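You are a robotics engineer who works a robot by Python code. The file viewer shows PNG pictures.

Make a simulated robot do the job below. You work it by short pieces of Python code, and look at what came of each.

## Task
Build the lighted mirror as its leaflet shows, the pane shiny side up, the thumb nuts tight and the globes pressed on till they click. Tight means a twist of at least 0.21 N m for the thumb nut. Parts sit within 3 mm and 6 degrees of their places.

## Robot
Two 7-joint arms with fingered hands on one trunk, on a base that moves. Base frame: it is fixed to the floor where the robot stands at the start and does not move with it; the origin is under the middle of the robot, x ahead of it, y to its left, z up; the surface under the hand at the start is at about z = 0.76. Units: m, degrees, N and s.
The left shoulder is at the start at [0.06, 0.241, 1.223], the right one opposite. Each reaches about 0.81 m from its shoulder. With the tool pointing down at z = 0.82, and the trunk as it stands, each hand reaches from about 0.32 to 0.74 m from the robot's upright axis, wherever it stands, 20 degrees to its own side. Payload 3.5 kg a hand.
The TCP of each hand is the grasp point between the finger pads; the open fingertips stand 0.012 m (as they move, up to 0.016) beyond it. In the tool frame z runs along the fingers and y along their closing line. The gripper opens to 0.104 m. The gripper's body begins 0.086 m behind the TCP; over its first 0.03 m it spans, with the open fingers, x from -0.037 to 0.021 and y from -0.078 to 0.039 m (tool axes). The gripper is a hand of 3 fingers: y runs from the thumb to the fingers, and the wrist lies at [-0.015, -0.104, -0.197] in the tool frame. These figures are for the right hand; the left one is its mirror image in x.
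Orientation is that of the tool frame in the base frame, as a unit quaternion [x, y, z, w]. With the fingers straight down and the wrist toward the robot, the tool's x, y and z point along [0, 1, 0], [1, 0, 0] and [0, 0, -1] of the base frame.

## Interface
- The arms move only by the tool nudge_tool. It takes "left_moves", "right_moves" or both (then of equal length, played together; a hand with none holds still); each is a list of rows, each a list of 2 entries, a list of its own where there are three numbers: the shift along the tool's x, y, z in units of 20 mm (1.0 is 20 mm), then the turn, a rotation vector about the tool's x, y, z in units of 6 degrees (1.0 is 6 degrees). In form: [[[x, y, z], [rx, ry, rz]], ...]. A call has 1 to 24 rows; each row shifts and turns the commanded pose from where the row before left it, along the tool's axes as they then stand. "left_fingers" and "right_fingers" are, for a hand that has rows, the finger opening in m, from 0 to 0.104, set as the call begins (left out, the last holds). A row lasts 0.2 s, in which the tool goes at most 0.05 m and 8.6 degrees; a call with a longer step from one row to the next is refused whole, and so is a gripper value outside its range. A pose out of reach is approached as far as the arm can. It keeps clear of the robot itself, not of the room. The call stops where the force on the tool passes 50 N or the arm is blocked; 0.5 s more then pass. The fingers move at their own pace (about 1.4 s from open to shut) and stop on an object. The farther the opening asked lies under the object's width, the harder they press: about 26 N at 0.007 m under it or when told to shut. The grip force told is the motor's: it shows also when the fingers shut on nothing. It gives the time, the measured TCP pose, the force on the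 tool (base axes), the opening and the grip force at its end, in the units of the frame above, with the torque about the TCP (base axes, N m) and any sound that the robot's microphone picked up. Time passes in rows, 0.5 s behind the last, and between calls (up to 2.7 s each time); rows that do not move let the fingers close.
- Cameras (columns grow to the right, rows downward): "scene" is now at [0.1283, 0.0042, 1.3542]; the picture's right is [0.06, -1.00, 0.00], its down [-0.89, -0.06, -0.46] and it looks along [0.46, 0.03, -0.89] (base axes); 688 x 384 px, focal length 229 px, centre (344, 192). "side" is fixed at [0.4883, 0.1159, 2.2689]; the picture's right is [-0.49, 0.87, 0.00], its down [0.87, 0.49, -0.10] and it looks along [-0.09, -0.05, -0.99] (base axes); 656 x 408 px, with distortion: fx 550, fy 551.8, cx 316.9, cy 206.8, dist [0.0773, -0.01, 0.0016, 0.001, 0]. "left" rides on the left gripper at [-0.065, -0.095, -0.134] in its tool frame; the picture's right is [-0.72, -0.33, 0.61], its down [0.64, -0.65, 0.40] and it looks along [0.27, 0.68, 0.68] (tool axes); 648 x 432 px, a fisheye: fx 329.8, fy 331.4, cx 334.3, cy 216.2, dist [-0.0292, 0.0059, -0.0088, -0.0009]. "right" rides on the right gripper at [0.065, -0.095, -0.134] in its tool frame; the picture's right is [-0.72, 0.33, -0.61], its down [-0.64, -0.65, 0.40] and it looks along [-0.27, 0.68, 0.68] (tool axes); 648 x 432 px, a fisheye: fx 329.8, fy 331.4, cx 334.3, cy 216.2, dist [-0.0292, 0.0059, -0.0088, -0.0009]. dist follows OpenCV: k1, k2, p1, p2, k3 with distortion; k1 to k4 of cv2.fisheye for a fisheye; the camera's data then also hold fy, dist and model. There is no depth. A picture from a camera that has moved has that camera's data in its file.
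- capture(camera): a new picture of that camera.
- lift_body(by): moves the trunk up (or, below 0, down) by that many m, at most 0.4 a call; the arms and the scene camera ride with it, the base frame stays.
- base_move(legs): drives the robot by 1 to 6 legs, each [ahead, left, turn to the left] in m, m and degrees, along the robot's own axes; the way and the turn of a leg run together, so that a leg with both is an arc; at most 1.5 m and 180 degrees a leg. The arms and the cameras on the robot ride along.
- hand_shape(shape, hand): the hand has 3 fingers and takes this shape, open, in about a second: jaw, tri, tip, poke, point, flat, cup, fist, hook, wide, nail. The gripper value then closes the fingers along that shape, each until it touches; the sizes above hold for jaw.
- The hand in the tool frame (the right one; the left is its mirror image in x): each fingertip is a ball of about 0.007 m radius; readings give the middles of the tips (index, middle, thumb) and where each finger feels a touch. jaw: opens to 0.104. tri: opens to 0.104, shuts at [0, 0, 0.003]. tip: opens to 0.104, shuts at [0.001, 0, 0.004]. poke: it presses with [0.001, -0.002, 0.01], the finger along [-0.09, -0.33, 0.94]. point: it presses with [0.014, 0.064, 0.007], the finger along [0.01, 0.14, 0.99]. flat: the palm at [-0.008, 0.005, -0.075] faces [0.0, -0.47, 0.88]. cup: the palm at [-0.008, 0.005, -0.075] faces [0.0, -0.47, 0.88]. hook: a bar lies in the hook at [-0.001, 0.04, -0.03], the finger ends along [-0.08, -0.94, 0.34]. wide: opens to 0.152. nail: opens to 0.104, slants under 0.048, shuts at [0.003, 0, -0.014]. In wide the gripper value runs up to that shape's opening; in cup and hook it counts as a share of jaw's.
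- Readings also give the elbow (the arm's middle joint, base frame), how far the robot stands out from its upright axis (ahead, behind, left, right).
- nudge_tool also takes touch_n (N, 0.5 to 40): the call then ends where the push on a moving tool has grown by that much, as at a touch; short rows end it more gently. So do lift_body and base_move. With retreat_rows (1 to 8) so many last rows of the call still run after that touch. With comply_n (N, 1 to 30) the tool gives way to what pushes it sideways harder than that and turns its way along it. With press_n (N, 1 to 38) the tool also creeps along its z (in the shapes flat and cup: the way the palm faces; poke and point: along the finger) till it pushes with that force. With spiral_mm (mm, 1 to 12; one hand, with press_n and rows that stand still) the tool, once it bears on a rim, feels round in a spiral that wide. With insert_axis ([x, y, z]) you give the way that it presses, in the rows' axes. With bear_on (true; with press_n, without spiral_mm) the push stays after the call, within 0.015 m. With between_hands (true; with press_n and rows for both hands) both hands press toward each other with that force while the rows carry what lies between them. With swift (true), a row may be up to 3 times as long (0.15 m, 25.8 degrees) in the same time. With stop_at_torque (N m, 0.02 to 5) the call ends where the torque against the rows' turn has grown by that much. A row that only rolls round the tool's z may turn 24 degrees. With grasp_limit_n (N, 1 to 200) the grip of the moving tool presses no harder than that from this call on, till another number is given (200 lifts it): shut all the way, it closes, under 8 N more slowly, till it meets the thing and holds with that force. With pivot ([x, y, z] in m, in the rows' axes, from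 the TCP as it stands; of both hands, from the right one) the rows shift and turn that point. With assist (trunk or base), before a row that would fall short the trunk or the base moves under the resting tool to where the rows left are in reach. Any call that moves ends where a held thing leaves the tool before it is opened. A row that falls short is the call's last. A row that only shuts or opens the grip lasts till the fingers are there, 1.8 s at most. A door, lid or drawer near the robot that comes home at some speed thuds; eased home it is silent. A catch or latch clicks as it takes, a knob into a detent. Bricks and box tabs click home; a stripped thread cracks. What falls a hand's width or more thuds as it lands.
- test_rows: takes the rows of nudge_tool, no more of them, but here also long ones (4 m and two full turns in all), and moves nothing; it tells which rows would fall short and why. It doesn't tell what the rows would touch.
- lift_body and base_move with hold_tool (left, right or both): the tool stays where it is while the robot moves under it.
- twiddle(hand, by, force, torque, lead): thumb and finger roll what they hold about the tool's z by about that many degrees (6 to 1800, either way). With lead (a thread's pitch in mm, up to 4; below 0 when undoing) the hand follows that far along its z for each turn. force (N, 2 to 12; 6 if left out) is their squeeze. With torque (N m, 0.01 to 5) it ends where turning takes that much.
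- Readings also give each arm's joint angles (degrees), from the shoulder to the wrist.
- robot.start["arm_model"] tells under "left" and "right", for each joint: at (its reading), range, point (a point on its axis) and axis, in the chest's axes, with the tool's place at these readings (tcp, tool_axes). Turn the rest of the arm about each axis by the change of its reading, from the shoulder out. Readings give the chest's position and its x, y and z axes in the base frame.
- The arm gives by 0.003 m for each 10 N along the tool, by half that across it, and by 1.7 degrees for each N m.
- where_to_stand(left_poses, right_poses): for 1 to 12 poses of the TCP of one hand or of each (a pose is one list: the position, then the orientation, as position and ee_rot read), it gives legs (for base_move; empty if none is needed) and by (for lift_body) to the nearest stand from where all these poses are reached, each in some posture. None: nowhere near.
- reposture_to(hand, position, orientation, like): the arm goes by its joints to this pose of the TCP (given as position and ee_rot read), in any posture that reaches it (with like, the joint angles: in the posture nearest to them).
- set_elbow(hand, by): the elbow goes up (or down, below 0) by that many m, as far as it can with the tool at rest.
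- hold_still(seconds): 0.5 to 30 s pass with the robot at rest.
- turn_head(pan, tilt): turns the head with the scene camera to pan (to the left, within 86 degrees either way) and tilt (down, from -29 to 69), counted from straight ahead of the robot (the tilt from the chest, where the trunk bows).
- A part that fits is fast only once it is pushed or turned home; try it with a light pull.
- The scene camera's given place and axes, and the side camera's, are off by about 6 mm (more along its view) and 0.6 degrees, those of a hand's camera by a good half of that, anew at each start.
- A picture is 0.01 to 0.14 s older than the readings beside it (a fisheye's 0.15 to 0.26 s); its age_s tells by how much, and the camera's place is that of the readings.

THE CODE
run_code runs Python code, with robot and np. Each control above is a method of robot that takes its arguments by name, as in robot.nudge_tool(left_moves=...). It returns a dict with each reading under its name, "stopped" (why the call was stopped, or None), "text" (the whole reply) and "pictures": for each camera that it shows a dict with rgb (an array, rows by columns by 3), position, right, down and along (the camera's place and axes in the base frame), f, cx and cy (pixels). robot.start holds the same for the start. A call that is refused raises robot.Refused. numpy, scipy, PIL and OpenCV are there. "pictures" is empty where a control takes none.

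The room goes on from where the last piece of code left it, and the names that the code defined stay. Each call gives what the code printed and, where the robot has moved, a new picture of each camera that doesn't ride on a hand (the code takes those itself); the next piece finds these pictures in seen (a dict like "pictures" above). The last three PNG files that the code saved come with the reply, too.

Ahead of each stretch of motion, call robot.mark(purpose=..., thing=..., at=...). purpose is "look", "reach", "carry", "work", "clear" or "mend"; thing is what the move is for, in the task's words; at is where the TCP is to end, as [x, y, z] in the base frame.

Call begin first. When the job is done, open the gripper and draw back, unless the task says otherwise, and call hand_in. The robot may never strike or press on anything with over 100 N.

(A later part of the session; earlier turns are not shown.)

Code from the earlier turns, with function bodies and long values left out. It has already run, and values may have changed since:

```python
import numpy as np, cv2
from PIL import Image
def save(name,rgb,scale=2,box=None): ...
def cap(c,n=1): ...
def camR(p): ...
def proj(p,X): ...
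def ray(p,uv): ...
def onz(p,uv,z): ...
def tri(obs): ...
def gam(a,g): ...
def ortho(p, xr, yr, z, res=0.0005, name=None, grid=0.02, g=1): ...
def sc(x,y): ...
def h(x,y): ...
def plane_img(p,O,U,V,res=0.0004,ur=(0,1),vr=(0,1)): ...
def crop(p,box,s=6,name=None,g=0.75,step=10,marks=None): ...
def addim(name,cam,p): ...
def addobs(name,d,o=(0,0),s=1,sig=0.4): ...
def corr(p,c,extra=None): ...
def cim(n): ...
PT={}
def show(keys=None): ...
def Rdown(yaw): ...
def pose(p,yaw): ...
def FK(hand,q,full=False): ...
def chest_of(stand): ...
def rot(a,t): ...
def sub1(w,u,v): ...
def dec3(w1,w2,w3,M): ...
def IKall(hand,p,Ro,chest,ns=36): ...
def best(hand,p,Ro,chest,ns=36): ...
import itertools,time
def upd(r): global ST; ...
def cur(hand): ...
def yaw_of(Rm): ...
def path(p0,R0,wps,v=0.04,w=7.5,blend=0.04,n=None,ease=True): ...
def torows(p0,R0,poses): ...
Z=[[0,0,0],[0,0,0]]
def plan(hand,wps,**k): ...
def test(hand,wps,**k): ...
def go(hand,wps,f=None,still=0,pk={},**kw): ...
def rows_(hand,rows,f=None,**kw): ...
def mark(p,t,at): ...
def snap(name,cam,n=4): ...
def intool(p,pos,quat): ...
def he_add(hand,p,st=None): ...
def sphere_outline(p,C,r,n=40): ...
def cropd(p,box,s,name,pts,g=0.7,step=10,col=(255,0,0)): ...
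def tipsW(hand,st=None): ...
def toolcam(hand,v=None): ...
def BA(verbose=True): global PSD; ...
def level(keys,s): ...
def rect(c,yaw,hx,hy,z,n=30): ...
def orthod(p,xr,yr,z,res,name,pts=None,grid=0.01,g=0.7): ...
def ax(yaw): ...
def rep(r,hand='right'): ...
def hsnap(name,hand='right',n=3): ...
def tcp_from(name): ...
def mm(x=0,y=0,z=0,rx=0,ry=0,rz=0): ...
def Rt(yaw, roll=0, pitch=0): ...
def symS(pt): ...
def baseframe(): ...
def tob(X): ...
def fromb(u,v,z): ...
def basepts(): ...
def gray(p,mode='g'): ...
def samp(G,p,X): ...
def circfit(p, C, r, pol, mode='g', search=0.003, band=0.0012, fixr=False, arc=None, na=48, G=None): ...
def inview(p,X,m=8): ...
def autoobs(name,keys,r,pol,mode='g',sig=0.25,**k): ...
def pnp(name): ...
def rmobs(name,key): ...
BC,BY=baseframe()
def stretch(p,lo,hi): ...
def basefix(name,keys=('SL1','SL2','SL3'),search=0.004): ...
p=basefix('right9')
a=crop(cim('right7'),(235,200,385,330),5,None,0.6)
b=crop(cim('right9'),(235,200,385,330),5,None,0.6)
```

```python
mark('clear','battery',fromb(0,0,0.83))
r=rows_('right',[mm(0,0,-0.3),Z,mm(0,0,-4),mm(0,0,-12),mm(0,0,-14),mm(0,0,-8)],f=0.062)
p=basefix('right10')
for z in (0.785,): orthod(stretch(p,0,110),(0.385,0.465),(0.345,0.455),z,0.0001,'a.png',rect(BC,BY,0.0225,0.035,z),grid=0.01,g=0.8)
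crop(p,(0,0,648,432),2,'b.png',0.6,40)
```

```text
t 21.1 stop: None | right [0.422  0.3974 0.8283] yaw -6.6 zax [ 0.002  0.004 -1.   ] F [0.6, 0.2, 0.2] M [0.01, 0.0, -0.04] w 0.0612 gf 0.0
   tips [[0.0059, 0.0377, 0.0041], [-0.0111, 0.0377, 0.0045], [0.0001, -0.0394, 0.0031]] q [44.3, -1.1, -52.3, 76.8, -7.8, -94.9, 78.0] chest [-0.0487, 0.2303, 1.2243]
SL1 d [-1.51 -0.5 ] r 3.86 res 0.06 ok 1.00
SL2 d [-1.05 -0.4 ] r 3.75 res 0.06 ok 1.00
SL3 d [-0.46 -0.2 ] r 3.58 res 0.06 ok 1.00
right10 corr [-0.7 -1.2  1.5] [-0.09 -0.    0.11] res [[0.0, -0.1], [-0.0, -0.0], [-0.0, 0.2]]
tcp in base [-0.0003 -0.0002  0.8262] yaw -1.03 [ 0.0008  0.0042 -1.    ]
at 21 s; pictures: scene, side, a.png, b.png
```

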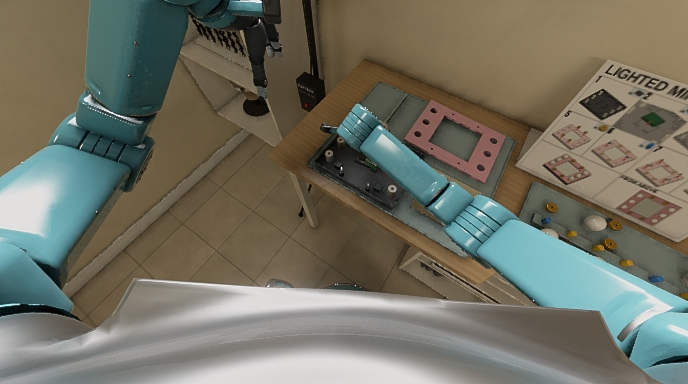

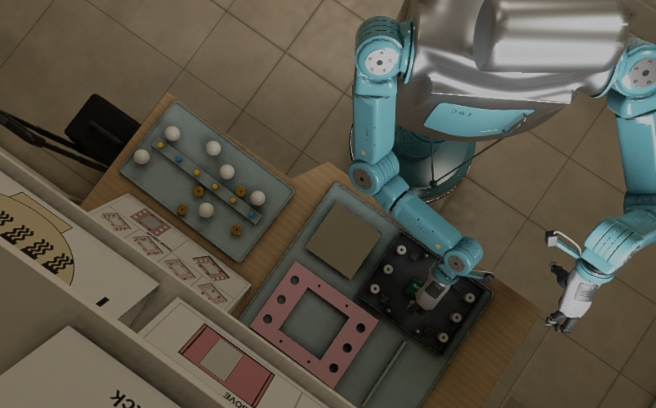

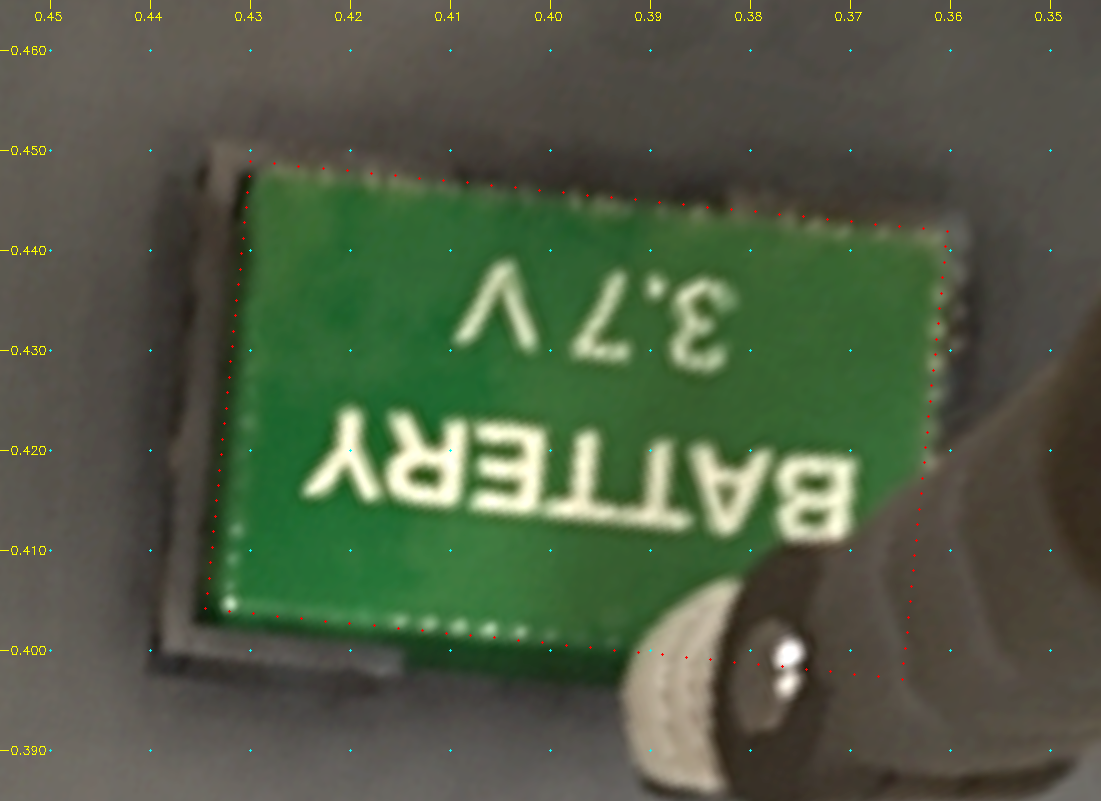

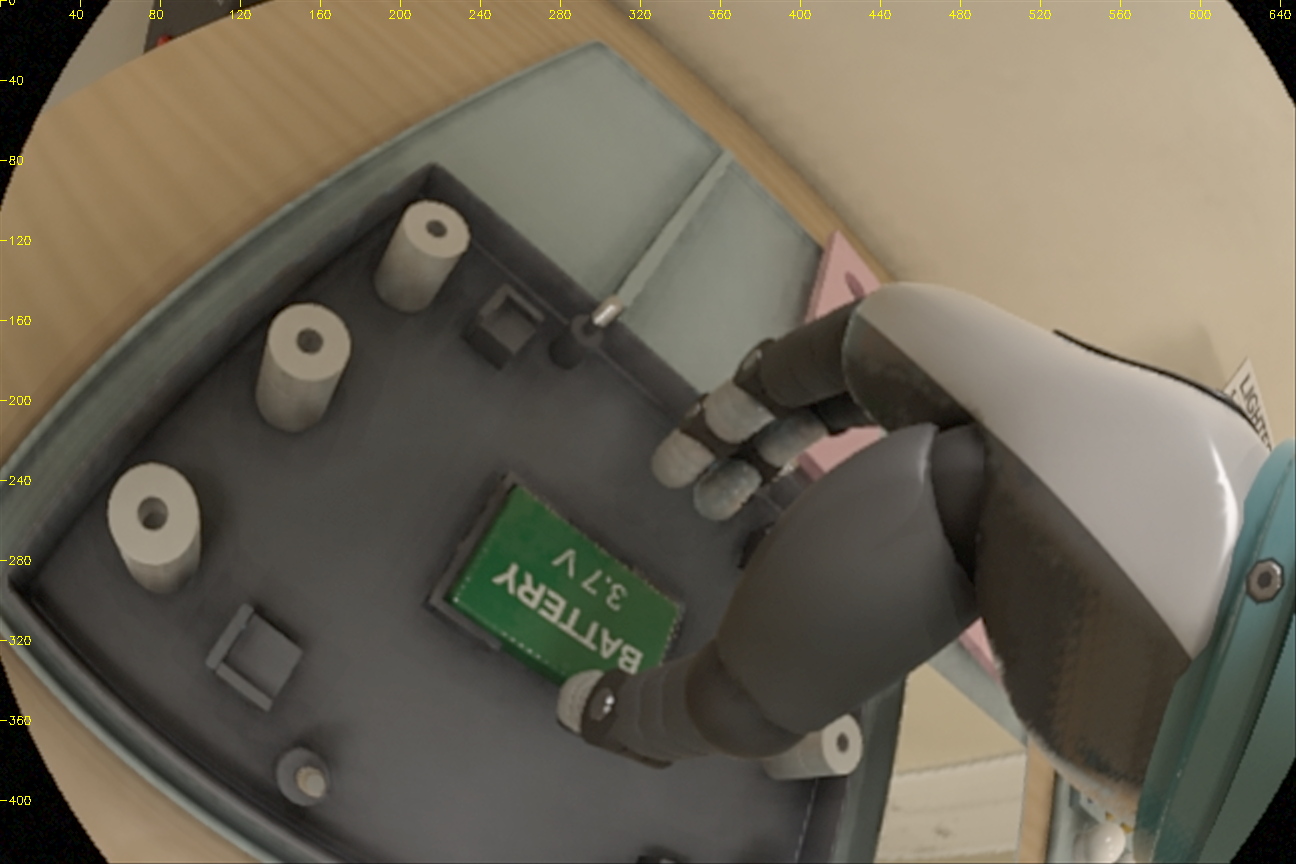

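```python
PC=np.mean([PT[k] for k in ['Pfl','Pfr','Pnl','Pnr']],0);v=PT['Pfl']-PT['Pfr']+PT['Pnl']-PT['Pnr'];PY=np.degrees(np.arctan2(-v[0],v[1]));print(PC,PY)
mark('reach','pane',[PC[0],PC[1],0.77])
r=upd(robot.hand_shape(shape='wide',hand='right'));rep(r)
p=hsnap('right11')
cropd(p,(0,0,648,432),2,'a.png',np.concatenate([sphere_outline(p,c_,0.007) for c_ in tipsW('right')]),0.6,40)
crop(corr(cap('side',4),'side'),(370,230,480,330),8,'b.png',0.5)
test('right',[([0.415,0.33,0.85],PY),([PC[0],PC[1],0.84],PY),([PC[0],PC[1],0.80],PY)])
```

```text
[0.4036508  0.15210362 0.78179892] -6.371916309616128
t 22.0 stop: None | right [0.4222 0.3973 0.828 ] yaw -6.6 zax [ 0.002  0.004 -1.   ] F [-0.1, -0.2, 0.7] M [0.0, 0.01, 0.01] w 0.1475 gf 0.0
   tips [[0.0063, 0.082, -0.0138], [-0.0109, 0.0801, -0.0117], [-0.0012, -0.0818, -0.013]] q [44.4, -1.1, -52.3, 76.7, -7.8, -94.9, 78.0] chest [-0.0487, 0.2303, 1.2243]
9 every row is in reach
right fingertips at the last pose, as now bent (base frame): [[0.484, 0.149, 0.815], [0.481, 0.132, 0.812], [0.321, 0.161, 0.815]]
at 22 s; pictures: scene, side, a.png, b.png
```

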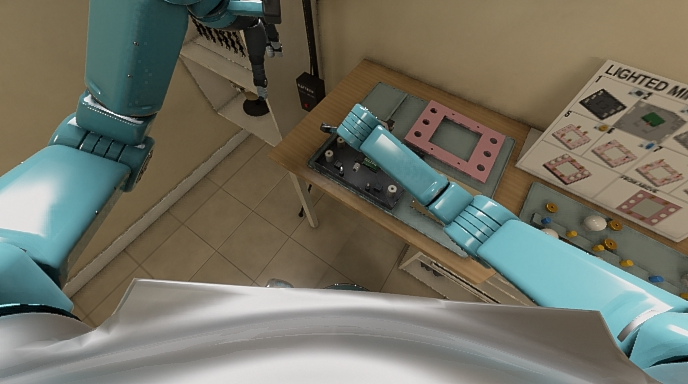

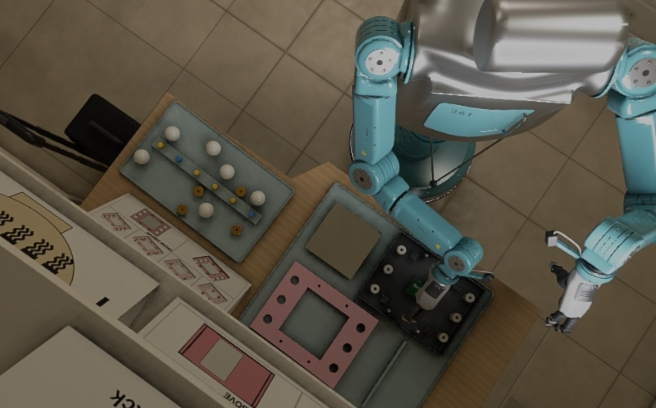

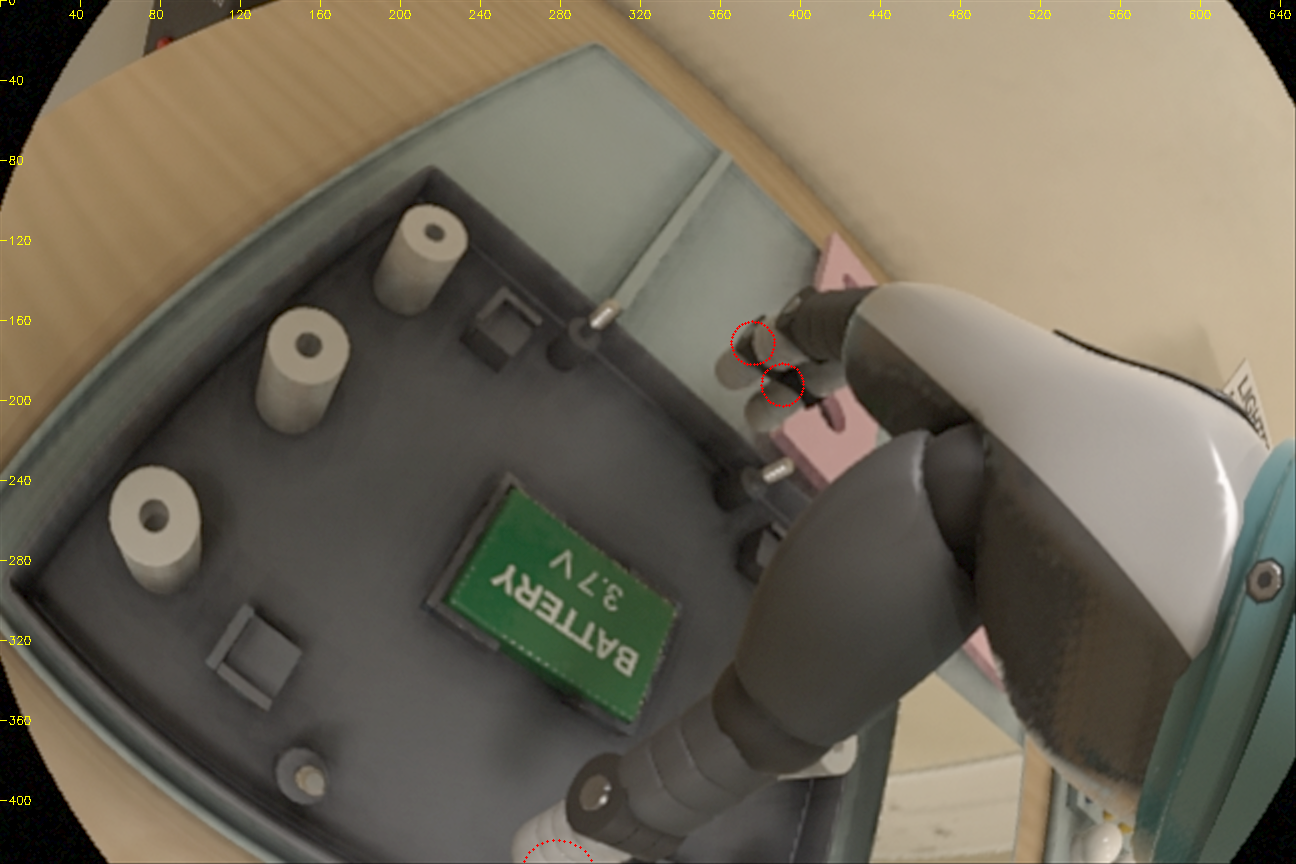

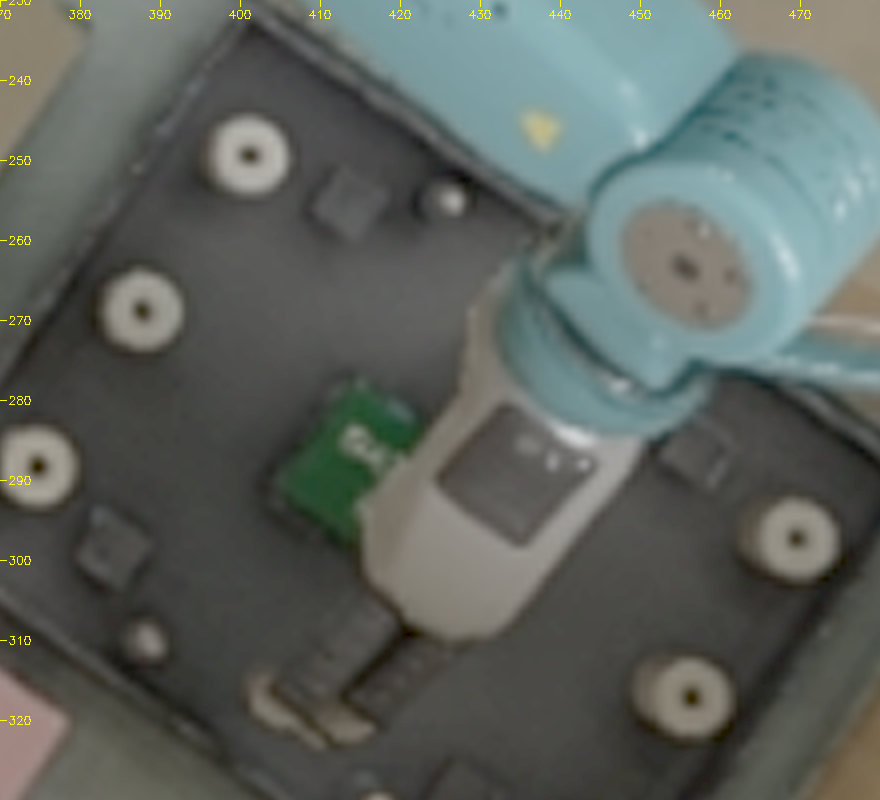

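```python
p=snap('right11','right',4)
cropd(p,(230,130,450,432),4,'b.png',np.concatenate([sphere_outline(p,c_,0.007) for c_ in tipsW('right')]),0.6,20)
r=go('right',[([0.415,0.32,0.845],PY),([PC[0],PC[1]+0.03,0.835],PY),([PC[0],PC[1],0.80],PY)],f=0.152,pk=dict(v=0.045))
time.sleep(0.5)
p=hsnap('right12',n=6)
cropd(p,(0,0,648,432),2,'a.png',np.concatenate([sphere_outline(p,c_,0.007) for c_ in tipsW('right')]+[proj(p,rect(PC,PY,0.075,0.075,PC[2],50))]+[proj(p,[PT[k] for k in PT if k[0] in 'SHh'])]),0.6,40)
```

```text
t 24.0 stop: None | right [0.4045 0.1534 0.8012] yaw -6.6 zax [-0.006 -0.002 -1.   ] F [0.4, -0.4, 0.4] M [-0.03, 0.02, 0.0] w 0.1522 gf 0.1
   tips [[0.0058, 0.083, -0.0153], [-0.0108, 0.083, -0.0133], [0.0002, -0.0828, -0.0163]] q [16.9, 38.4, -40.1, 118.3, 0.1, -90.4, 76.6] chest [-0.0487, 0.2303, 1.2244]
at 24 s; pictures: scene, side, b.png, a.png
```

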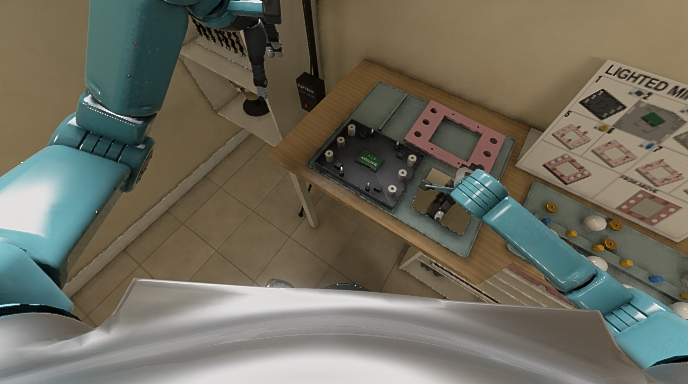

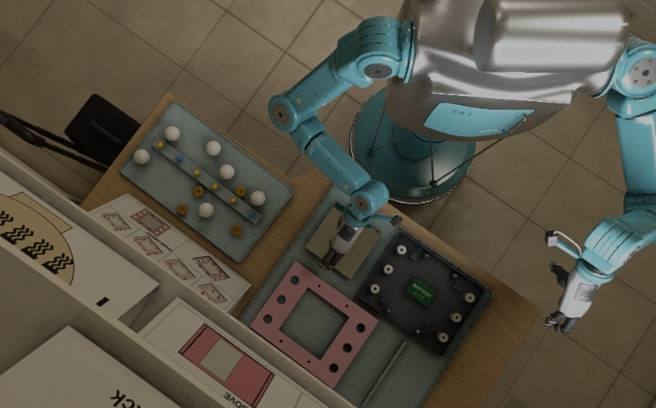

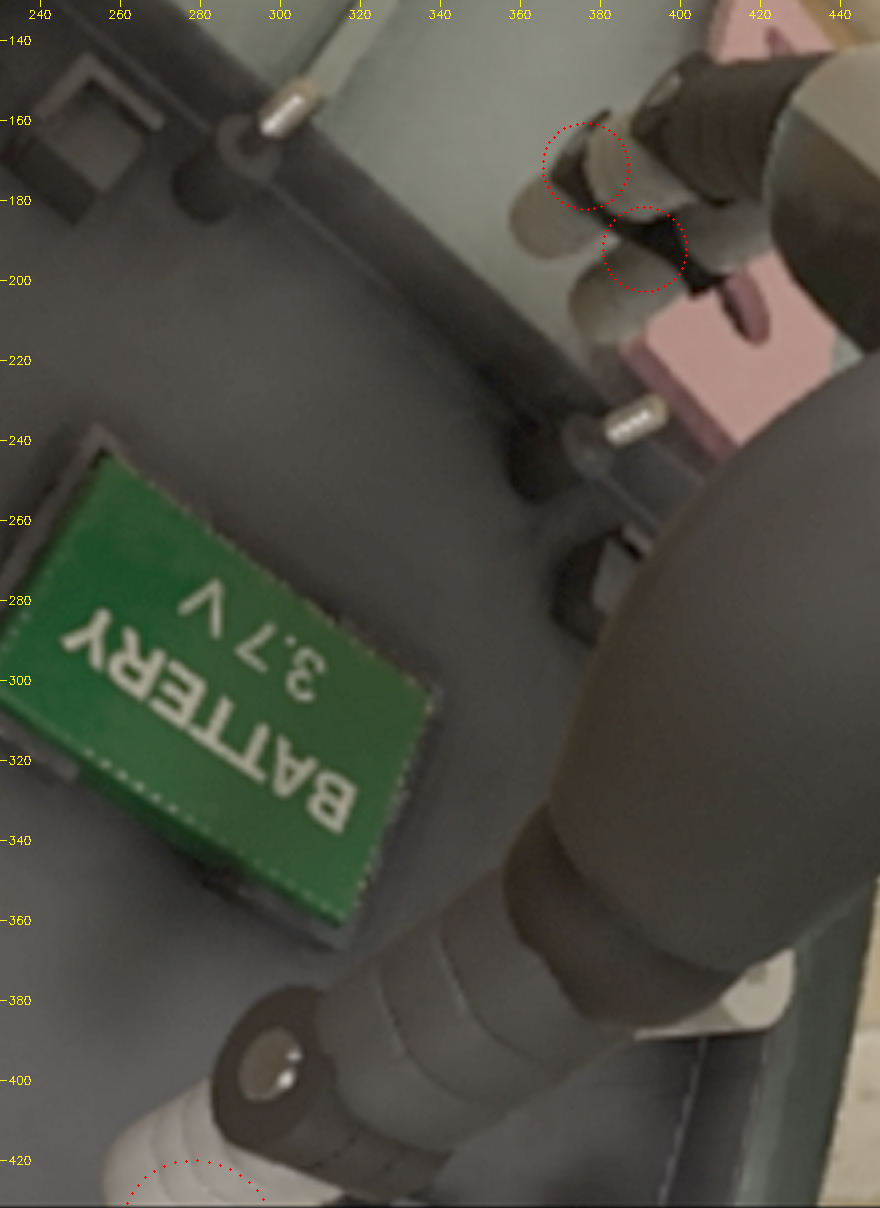

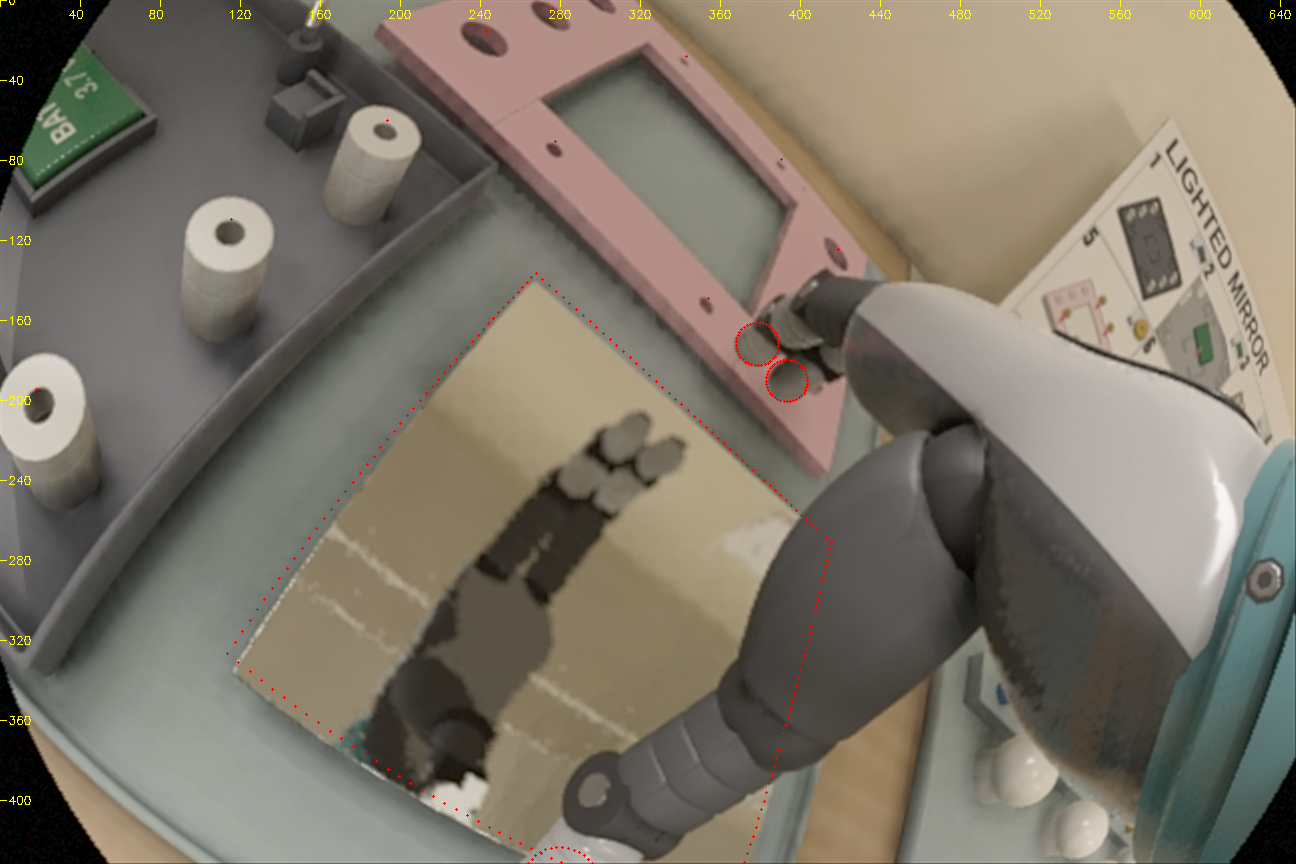

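```python
p=cim('right12');tc=toolcam('right')
def sideview(p,tc,x,name,yr=(-0.11,0.11),zr=(-0.11,0.03),res=0.0002,g=0.55):
    ys=np.arange(yr[0],yr[1],res);zs=np.arange(zr[0],zr[1],res);Yg,Zg=np.meshgrid(ys,zs)
    uv=proj(tc,np.stack([np.full_like(Yg,x),Yg,Zg],-1)).astype(np.float32)
    im=np.ascontiguousarray(gam(cv2.remap(p['rgb'],uv[...,0],uv[...,1],cv2.INTER_CUBIC),g))
    for y in np.arange(np.ceil(yr[0]/.01)*.01,yr[1],.01):
        for z in np.arange(np.ceil(zr[0]/.01)*.01,zr[1],.01): cv2.circle(im,(int(round((y-yr[0])/res)),int(round((z-zr[0])/res))),1,(0,255,255),-1)
    Image.fromarray(im).save(name)
sideview(p,tc,0.006,'a.png',zr=(-0.09,0.02))
crop(p,(100,120,300,350),5,'b.png',0.6);crop(p,(340,120,450,260),8,'c.png',0.55)
autoobs('right12',['SR1','SR2','SR3'],0.0037,1,search=0.005)
```

```text
SR1 d [-2.01 -2.95] r 3.69 res 0.05 ok 1.00
SR2 d [-3.28 -2.69] r 3.68 res 0.05 ok 1.00
SR3 d [-4.75 -2.63] r 3.58 res 0.06 ok 1.00
at 24 s; pictures: a.png, b.png, c.png
```

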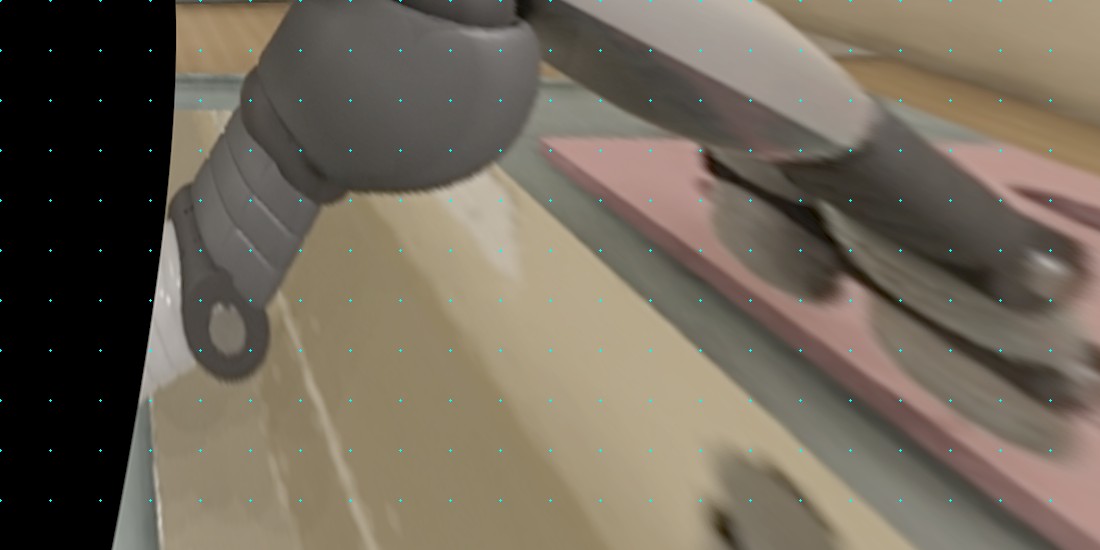

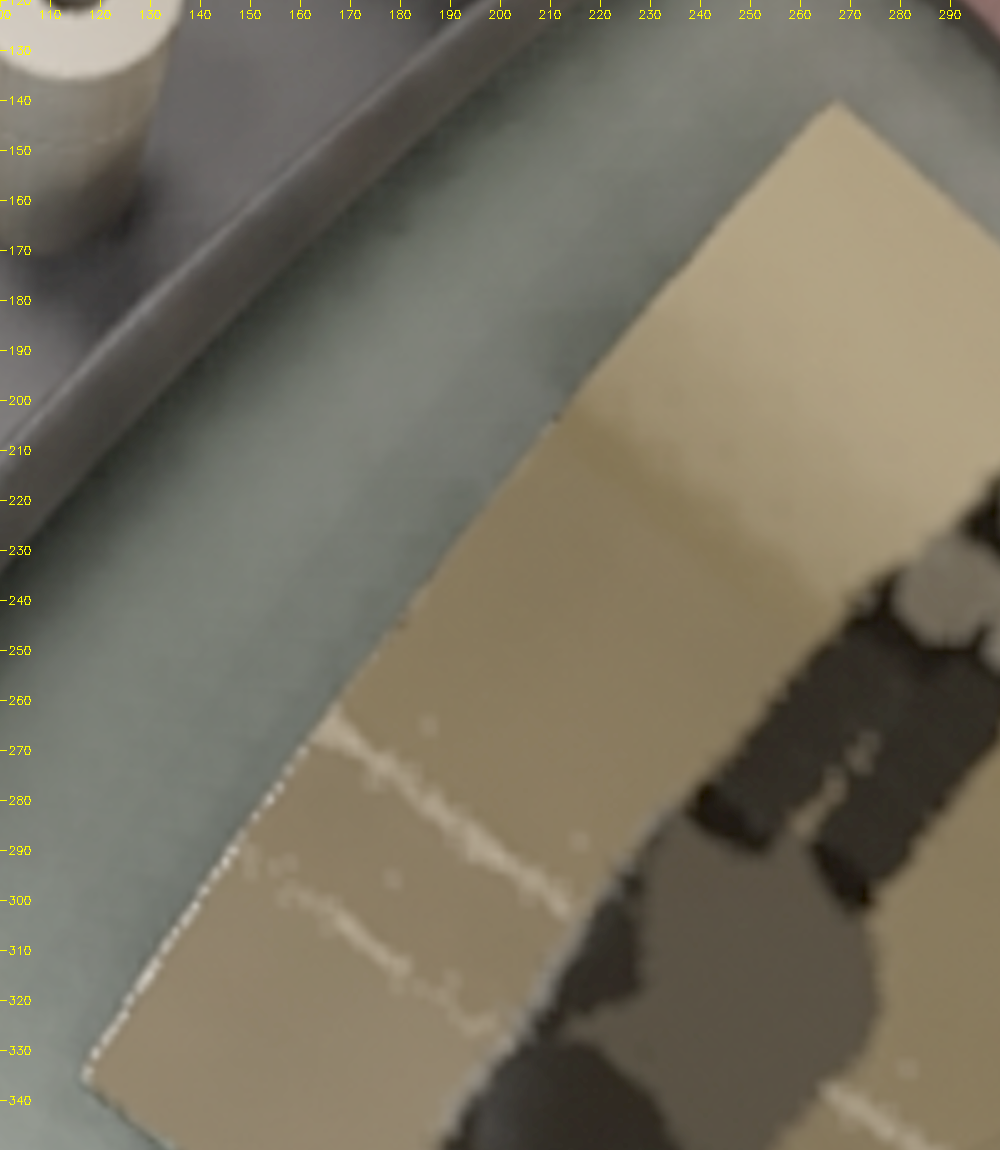

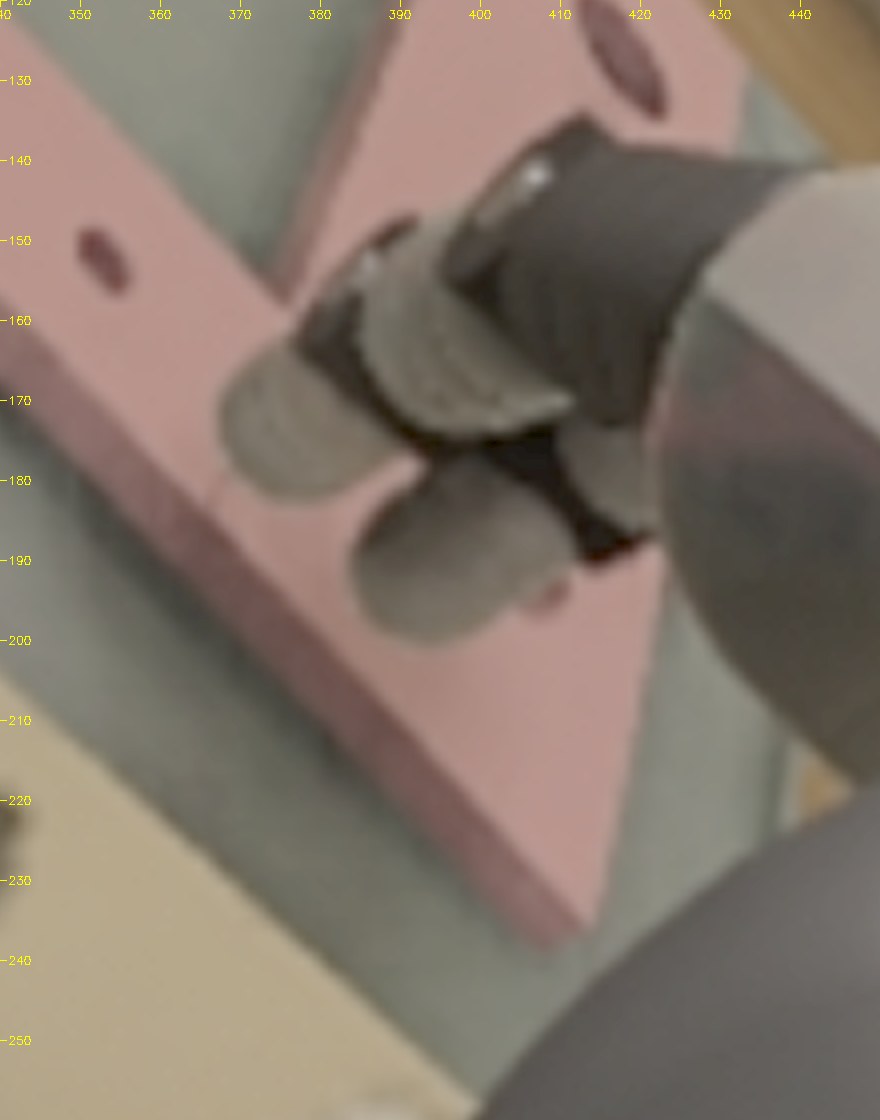

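```python
def onx(tc,uv,x):
    d=ray(tc,uv);return tc['position']+d*(x-tc['position'][0])/d[0]
for x in (0.008,0.011,0.014):
    print(x)
    for uv,tip in [((307,334),(-0.027,0.003)),((302,352),(-0.0385,0.003)),((291.5,367),(-0.0595,0.002)),((297,396),(-0.083,-0.016))]:
        J=onx(tc,uv,x);d=np.array(tip)-J[1:];print('  ',np.round(J,4),'len %.4f splay %.0f'%(np.linalg.norm(d),np.degrees(np.arctan2(-d[0],d[1]))))
crop(cim('right12'),(220,330,400,432),7,'a.png',0.6)
crop(corr(cap('scene',6),'scene'),(405,160,500,245),11,'b.png',0.55)
```

```text
0.008
   [ 0.008  -0.0374 -0.016 ] len 0.0217 splay -29
   [ 0.008  -0.0464 -0.0184] len 0.0228 splay -20
   [ 0.008  -0.0532 -0.0154] len 0.0185 splay 20
   [ 0.008  -0.066  -0.0284] len 0.0211 splay 54
0.011
   [ 0.011  -0.0402 -0.022 ] len 0.0282 splay -28
   [ 0.011  -0.0487 -0.0242] len 0.0291 splay -21
   [ 0.011  -0.0552 -0.0213] len 0.0237 splay 11
   [ 0.011  -0.0673 -0.0337] len 0.0237 splay 42
0.014
   [ 0.014  -0.043  -0.0279] len 0.0348 splay -27
   [ 0.014 -0.051 -0.03 ] len 0.0353 splay -21
   [ 0.014  -0.0571 -0.0273] len 0.0294 splay 5
   [ 0.014  -0.0686 -0.039 ] len 0.0271 splay 32
at 24 s; pictures: a.png, b.png
```

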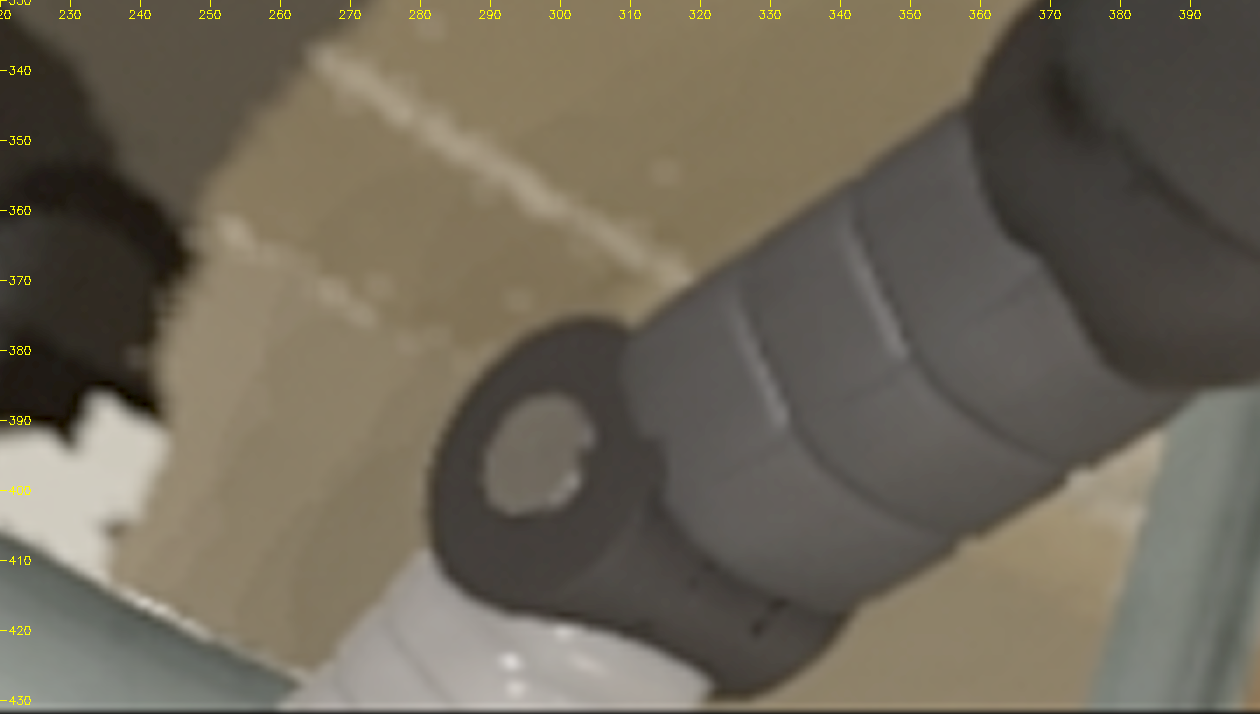

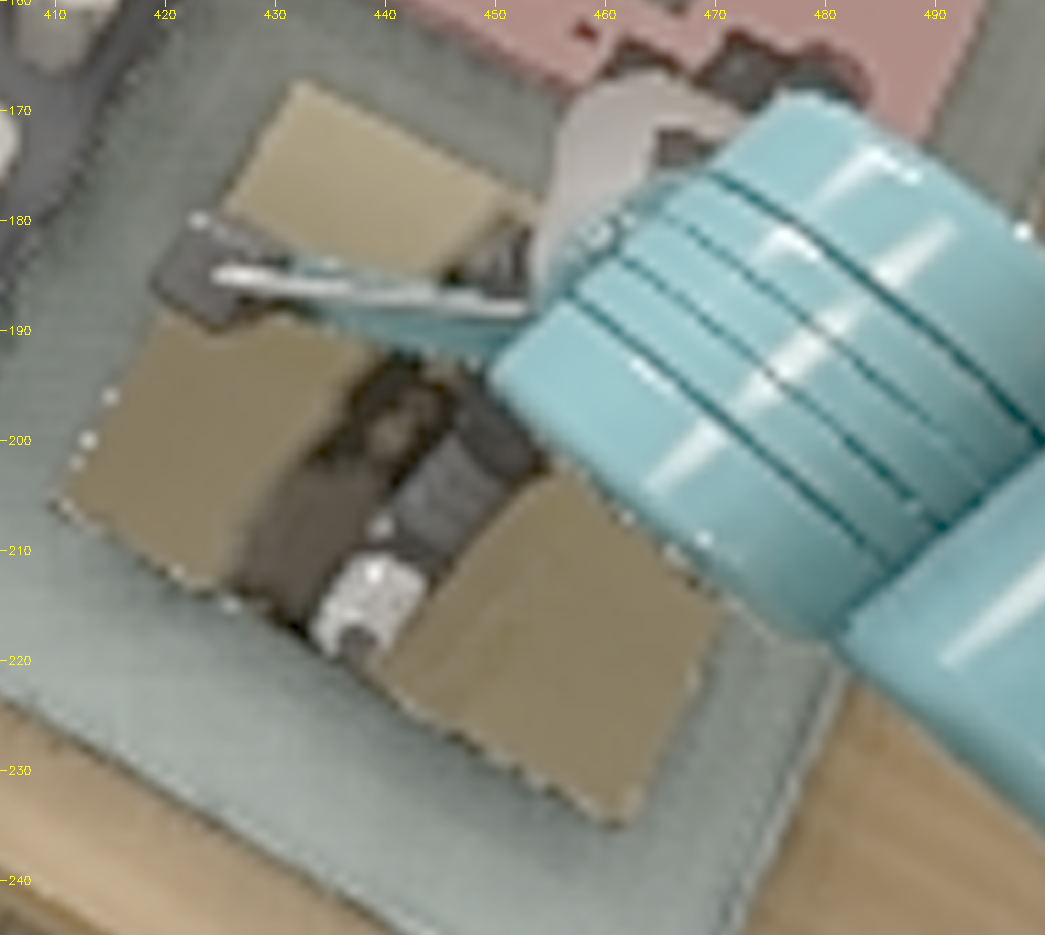

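```python
def fromp(u,v,z): a,b=ax(PY);X=PC+u*a+v*b;X[2]=z;return X
def plan2(wl,wr,n=None,**k):
    pl,Rl=cur('left');pr,Rr_=cur('right')
    if n is None: n=max(len(path(pl,Rl,wl,**k)),len(path(pr,Rr_,wr,**k)))
    return torows(pl,Rl,path(pl,Rl,wl,n=n,**k)),torows(pr,Rr_,path(pr,Rr_,wr,n=n,**k))
RL=Rt(PY,-10);RR=Rt(PY,10)
wl=[([0.385,0.40,0.93],Rt(3,-6)),(fromp(0,0.092,0.84),RL)]
wr=[(fromp(0,-0.04,0.83),Rt(PY,5)),(fromp(0,-0.092,0.84),RR)]
rl,rr=plan2(wl,wr,v=0.045)
print(len(rl),robot.test_rows(left_moves=rl,right_moves=rr)['text'])
wl2=wl+[(fromp(0,0.083,0.778),RL),(fromp(0,0.083,0.84),RL),(fromb(0,0.083,0.84),RL),(fromb(0,0.083,0.785),RL)]
wr2=wr+[(fromp(0,-0.083,0.778),RR),(fromp(0,-0.083,0.84),RR),(fromb(0,-0.083,0.84),RR),(fromb(0,-0.083,0.785),RR)]
def rawrows(hand,w): p0,R0=cur(hand);return torows(p0,R0,[(np.array(a,float),Rdown(b) if np.isscalar(b) else b) for a,b in w])
print(robot.test_rows(left_moves=rawrows('left',wl2),right_moves=rawrows('right',wr2))['text'])
```

```text
12 every row is in reach
left fingertips at the last pose, as now bent (base frame): [[0.472, 0.23, 0.839], [0.475, 0.247, 0.835], [0.356, 0.249, 0.839]]
right fingertips at the last pose, as now bent (base frame): [[0.474, 0.054, 0.856], [0.473, 0.037, 0.851], [0.309, 0.066, 0.856]]
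every row is in reach
left fingertips at the last pose, as now bent (base frame): [[0.49, 0.467, 0.784], [0.492, 0.483, 0.78], [0.374, 0.486, 0.784]]
right fingertips at the last pose, as now bent (base frame): [[0.496, 0.308, 0.801], [0.494, 0.292, 0.796], [0.33, 0.32, 0.801]]
at 24 s; pictures: scene, side
```

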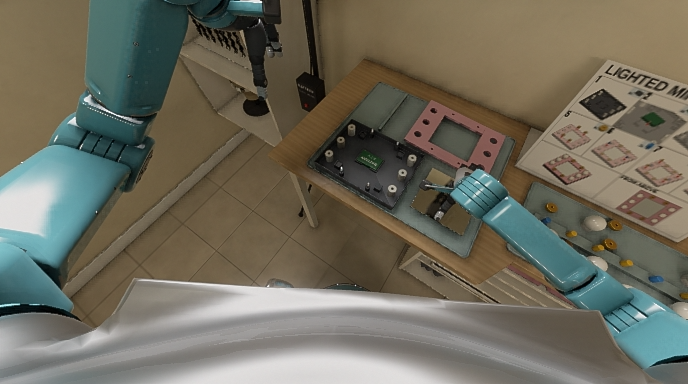

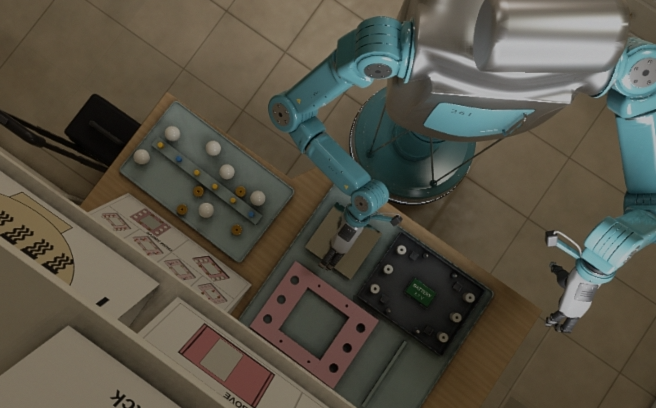

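```python
def both(rl,rr,fl=None,fr=None,**kw):
    a=dict(left_moves=rl,right_moves=rr)
    if fl is not None: a['left_fingers']=fl
    if fr is not None: a['right_fingers']=fr
    r=upd(robot.nudge_tool(**a,**kw));rep1(r,'left');rep(r,'right');return r
def rep1(r,hand):
    p,Rm=cur(hand)
    print(hand,np.round(p,4),'yaw %.1f'%yaw_of(Rm),'zax',np.round(Rm[:,2],3),'F',r[hand+'_force'],'M',r[hand+'_moment'],'w',r[hand+'_grip_width'],'tips',r[hand+'_fingertips'],'q',r[hand+'_joint angles'])
mark('reach','pane',fromp(0,-0.085,0.778))
r=upd(robot.hand_shape(shape='tip',hand='left'));rep1(r,'left')
rl,rr=plan2(wl,wr,v=0.045)
r=both(rl,rr,fl=0.042,fr=0.09)
r=upd(robot.hand_shape(shape='tip',hand='right'));rep(r)
pl=hsnap('left13','left',5);pr=hsnap('right13','right',5)
for p,n,hd in((pl,'a.png','left'),(pr,'b.png','right')):
    cropd(p,(0,0,648,432),2,n,np.concatenate([sphere_outline(p,c_,0.007) for c_ in tipsW(hd)]+[proj(p,rect(PC,PY,0.075,0.075,PC[2],50))]+[proj(p,[PT[k] for k in PT if k[0] in 'SHh'])]),0.6,40)
```

```text
left [0.3043 0.5767 1.0894] yaw 24.5 zax [-0.001 -0.002 -1.   ] F [-0.5, -0.2, 0.2] M [0.01, 0.01, 0.02] w 0.0979 tips [[-0.0008, 0.0581, 0.0016], [0.0092, -0.0031, -0.0414], [0.0005, -0.0588, 0.0023]] q [64.1, 26.9, -34.7, 117.2, 37.3, -115.1, 46.7]
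left [0.4148 0.245  0.8429] yaw -6.4 zax [-0.022 -0.167 -0.986] F [0.5, 1.0, -0.3] M [0.02, 0.0, 0.02] w 0.0405 tips [[-0.0001, 0.0277, 0.0045], [0.0088, -0.0034, -0.0473], [0.0008, -0.0288, 0.0026]] q [61.3, -6.5, -80.9, 70.3, 30.9, -57.5, 53.1]
t 28.0 stop: None | right [0.3919 0.0598 0.8407] yaw -6.3 zax [ 0.022  0.17  -0.985] F [0.6, -0.5, -0.2] M [-0.02, 0.01, 0.0] w 0.0903 gf 0.0
   tips [[0.006, 0.0521, 0.0043], [-0.0098, 0.0525, 0.0046], [0.0001, -0.0531, 0.003]] q [-7.3, 66.1, -21.4, 132.9, 11.0, -68.9, 91.1] chest [-0.0485, 0.2293, 1.2247]
t 28.9 stop: None | right [0.3918 0.06   0.8408] yaw -6.3 zax [ 0.022  0.17  -0.985] F [-1.3, 0.2, -0.4] M [0.04, -0.05, 0.0] w 0.0951 gf 0.0
   tips [[0.0, 0.0545, 0.0029], [-0.0095, -0.0041, -0.0433], [0.0003, -0.0596, 0.0016]] q [-7.2, 66.1, -21.5, 132.9, 11.0, -69.0, 91.0] chest [-0.0487, 0.2294, 1.2247]
at 30 s; pictures: scene, side, a.png, b.png
```

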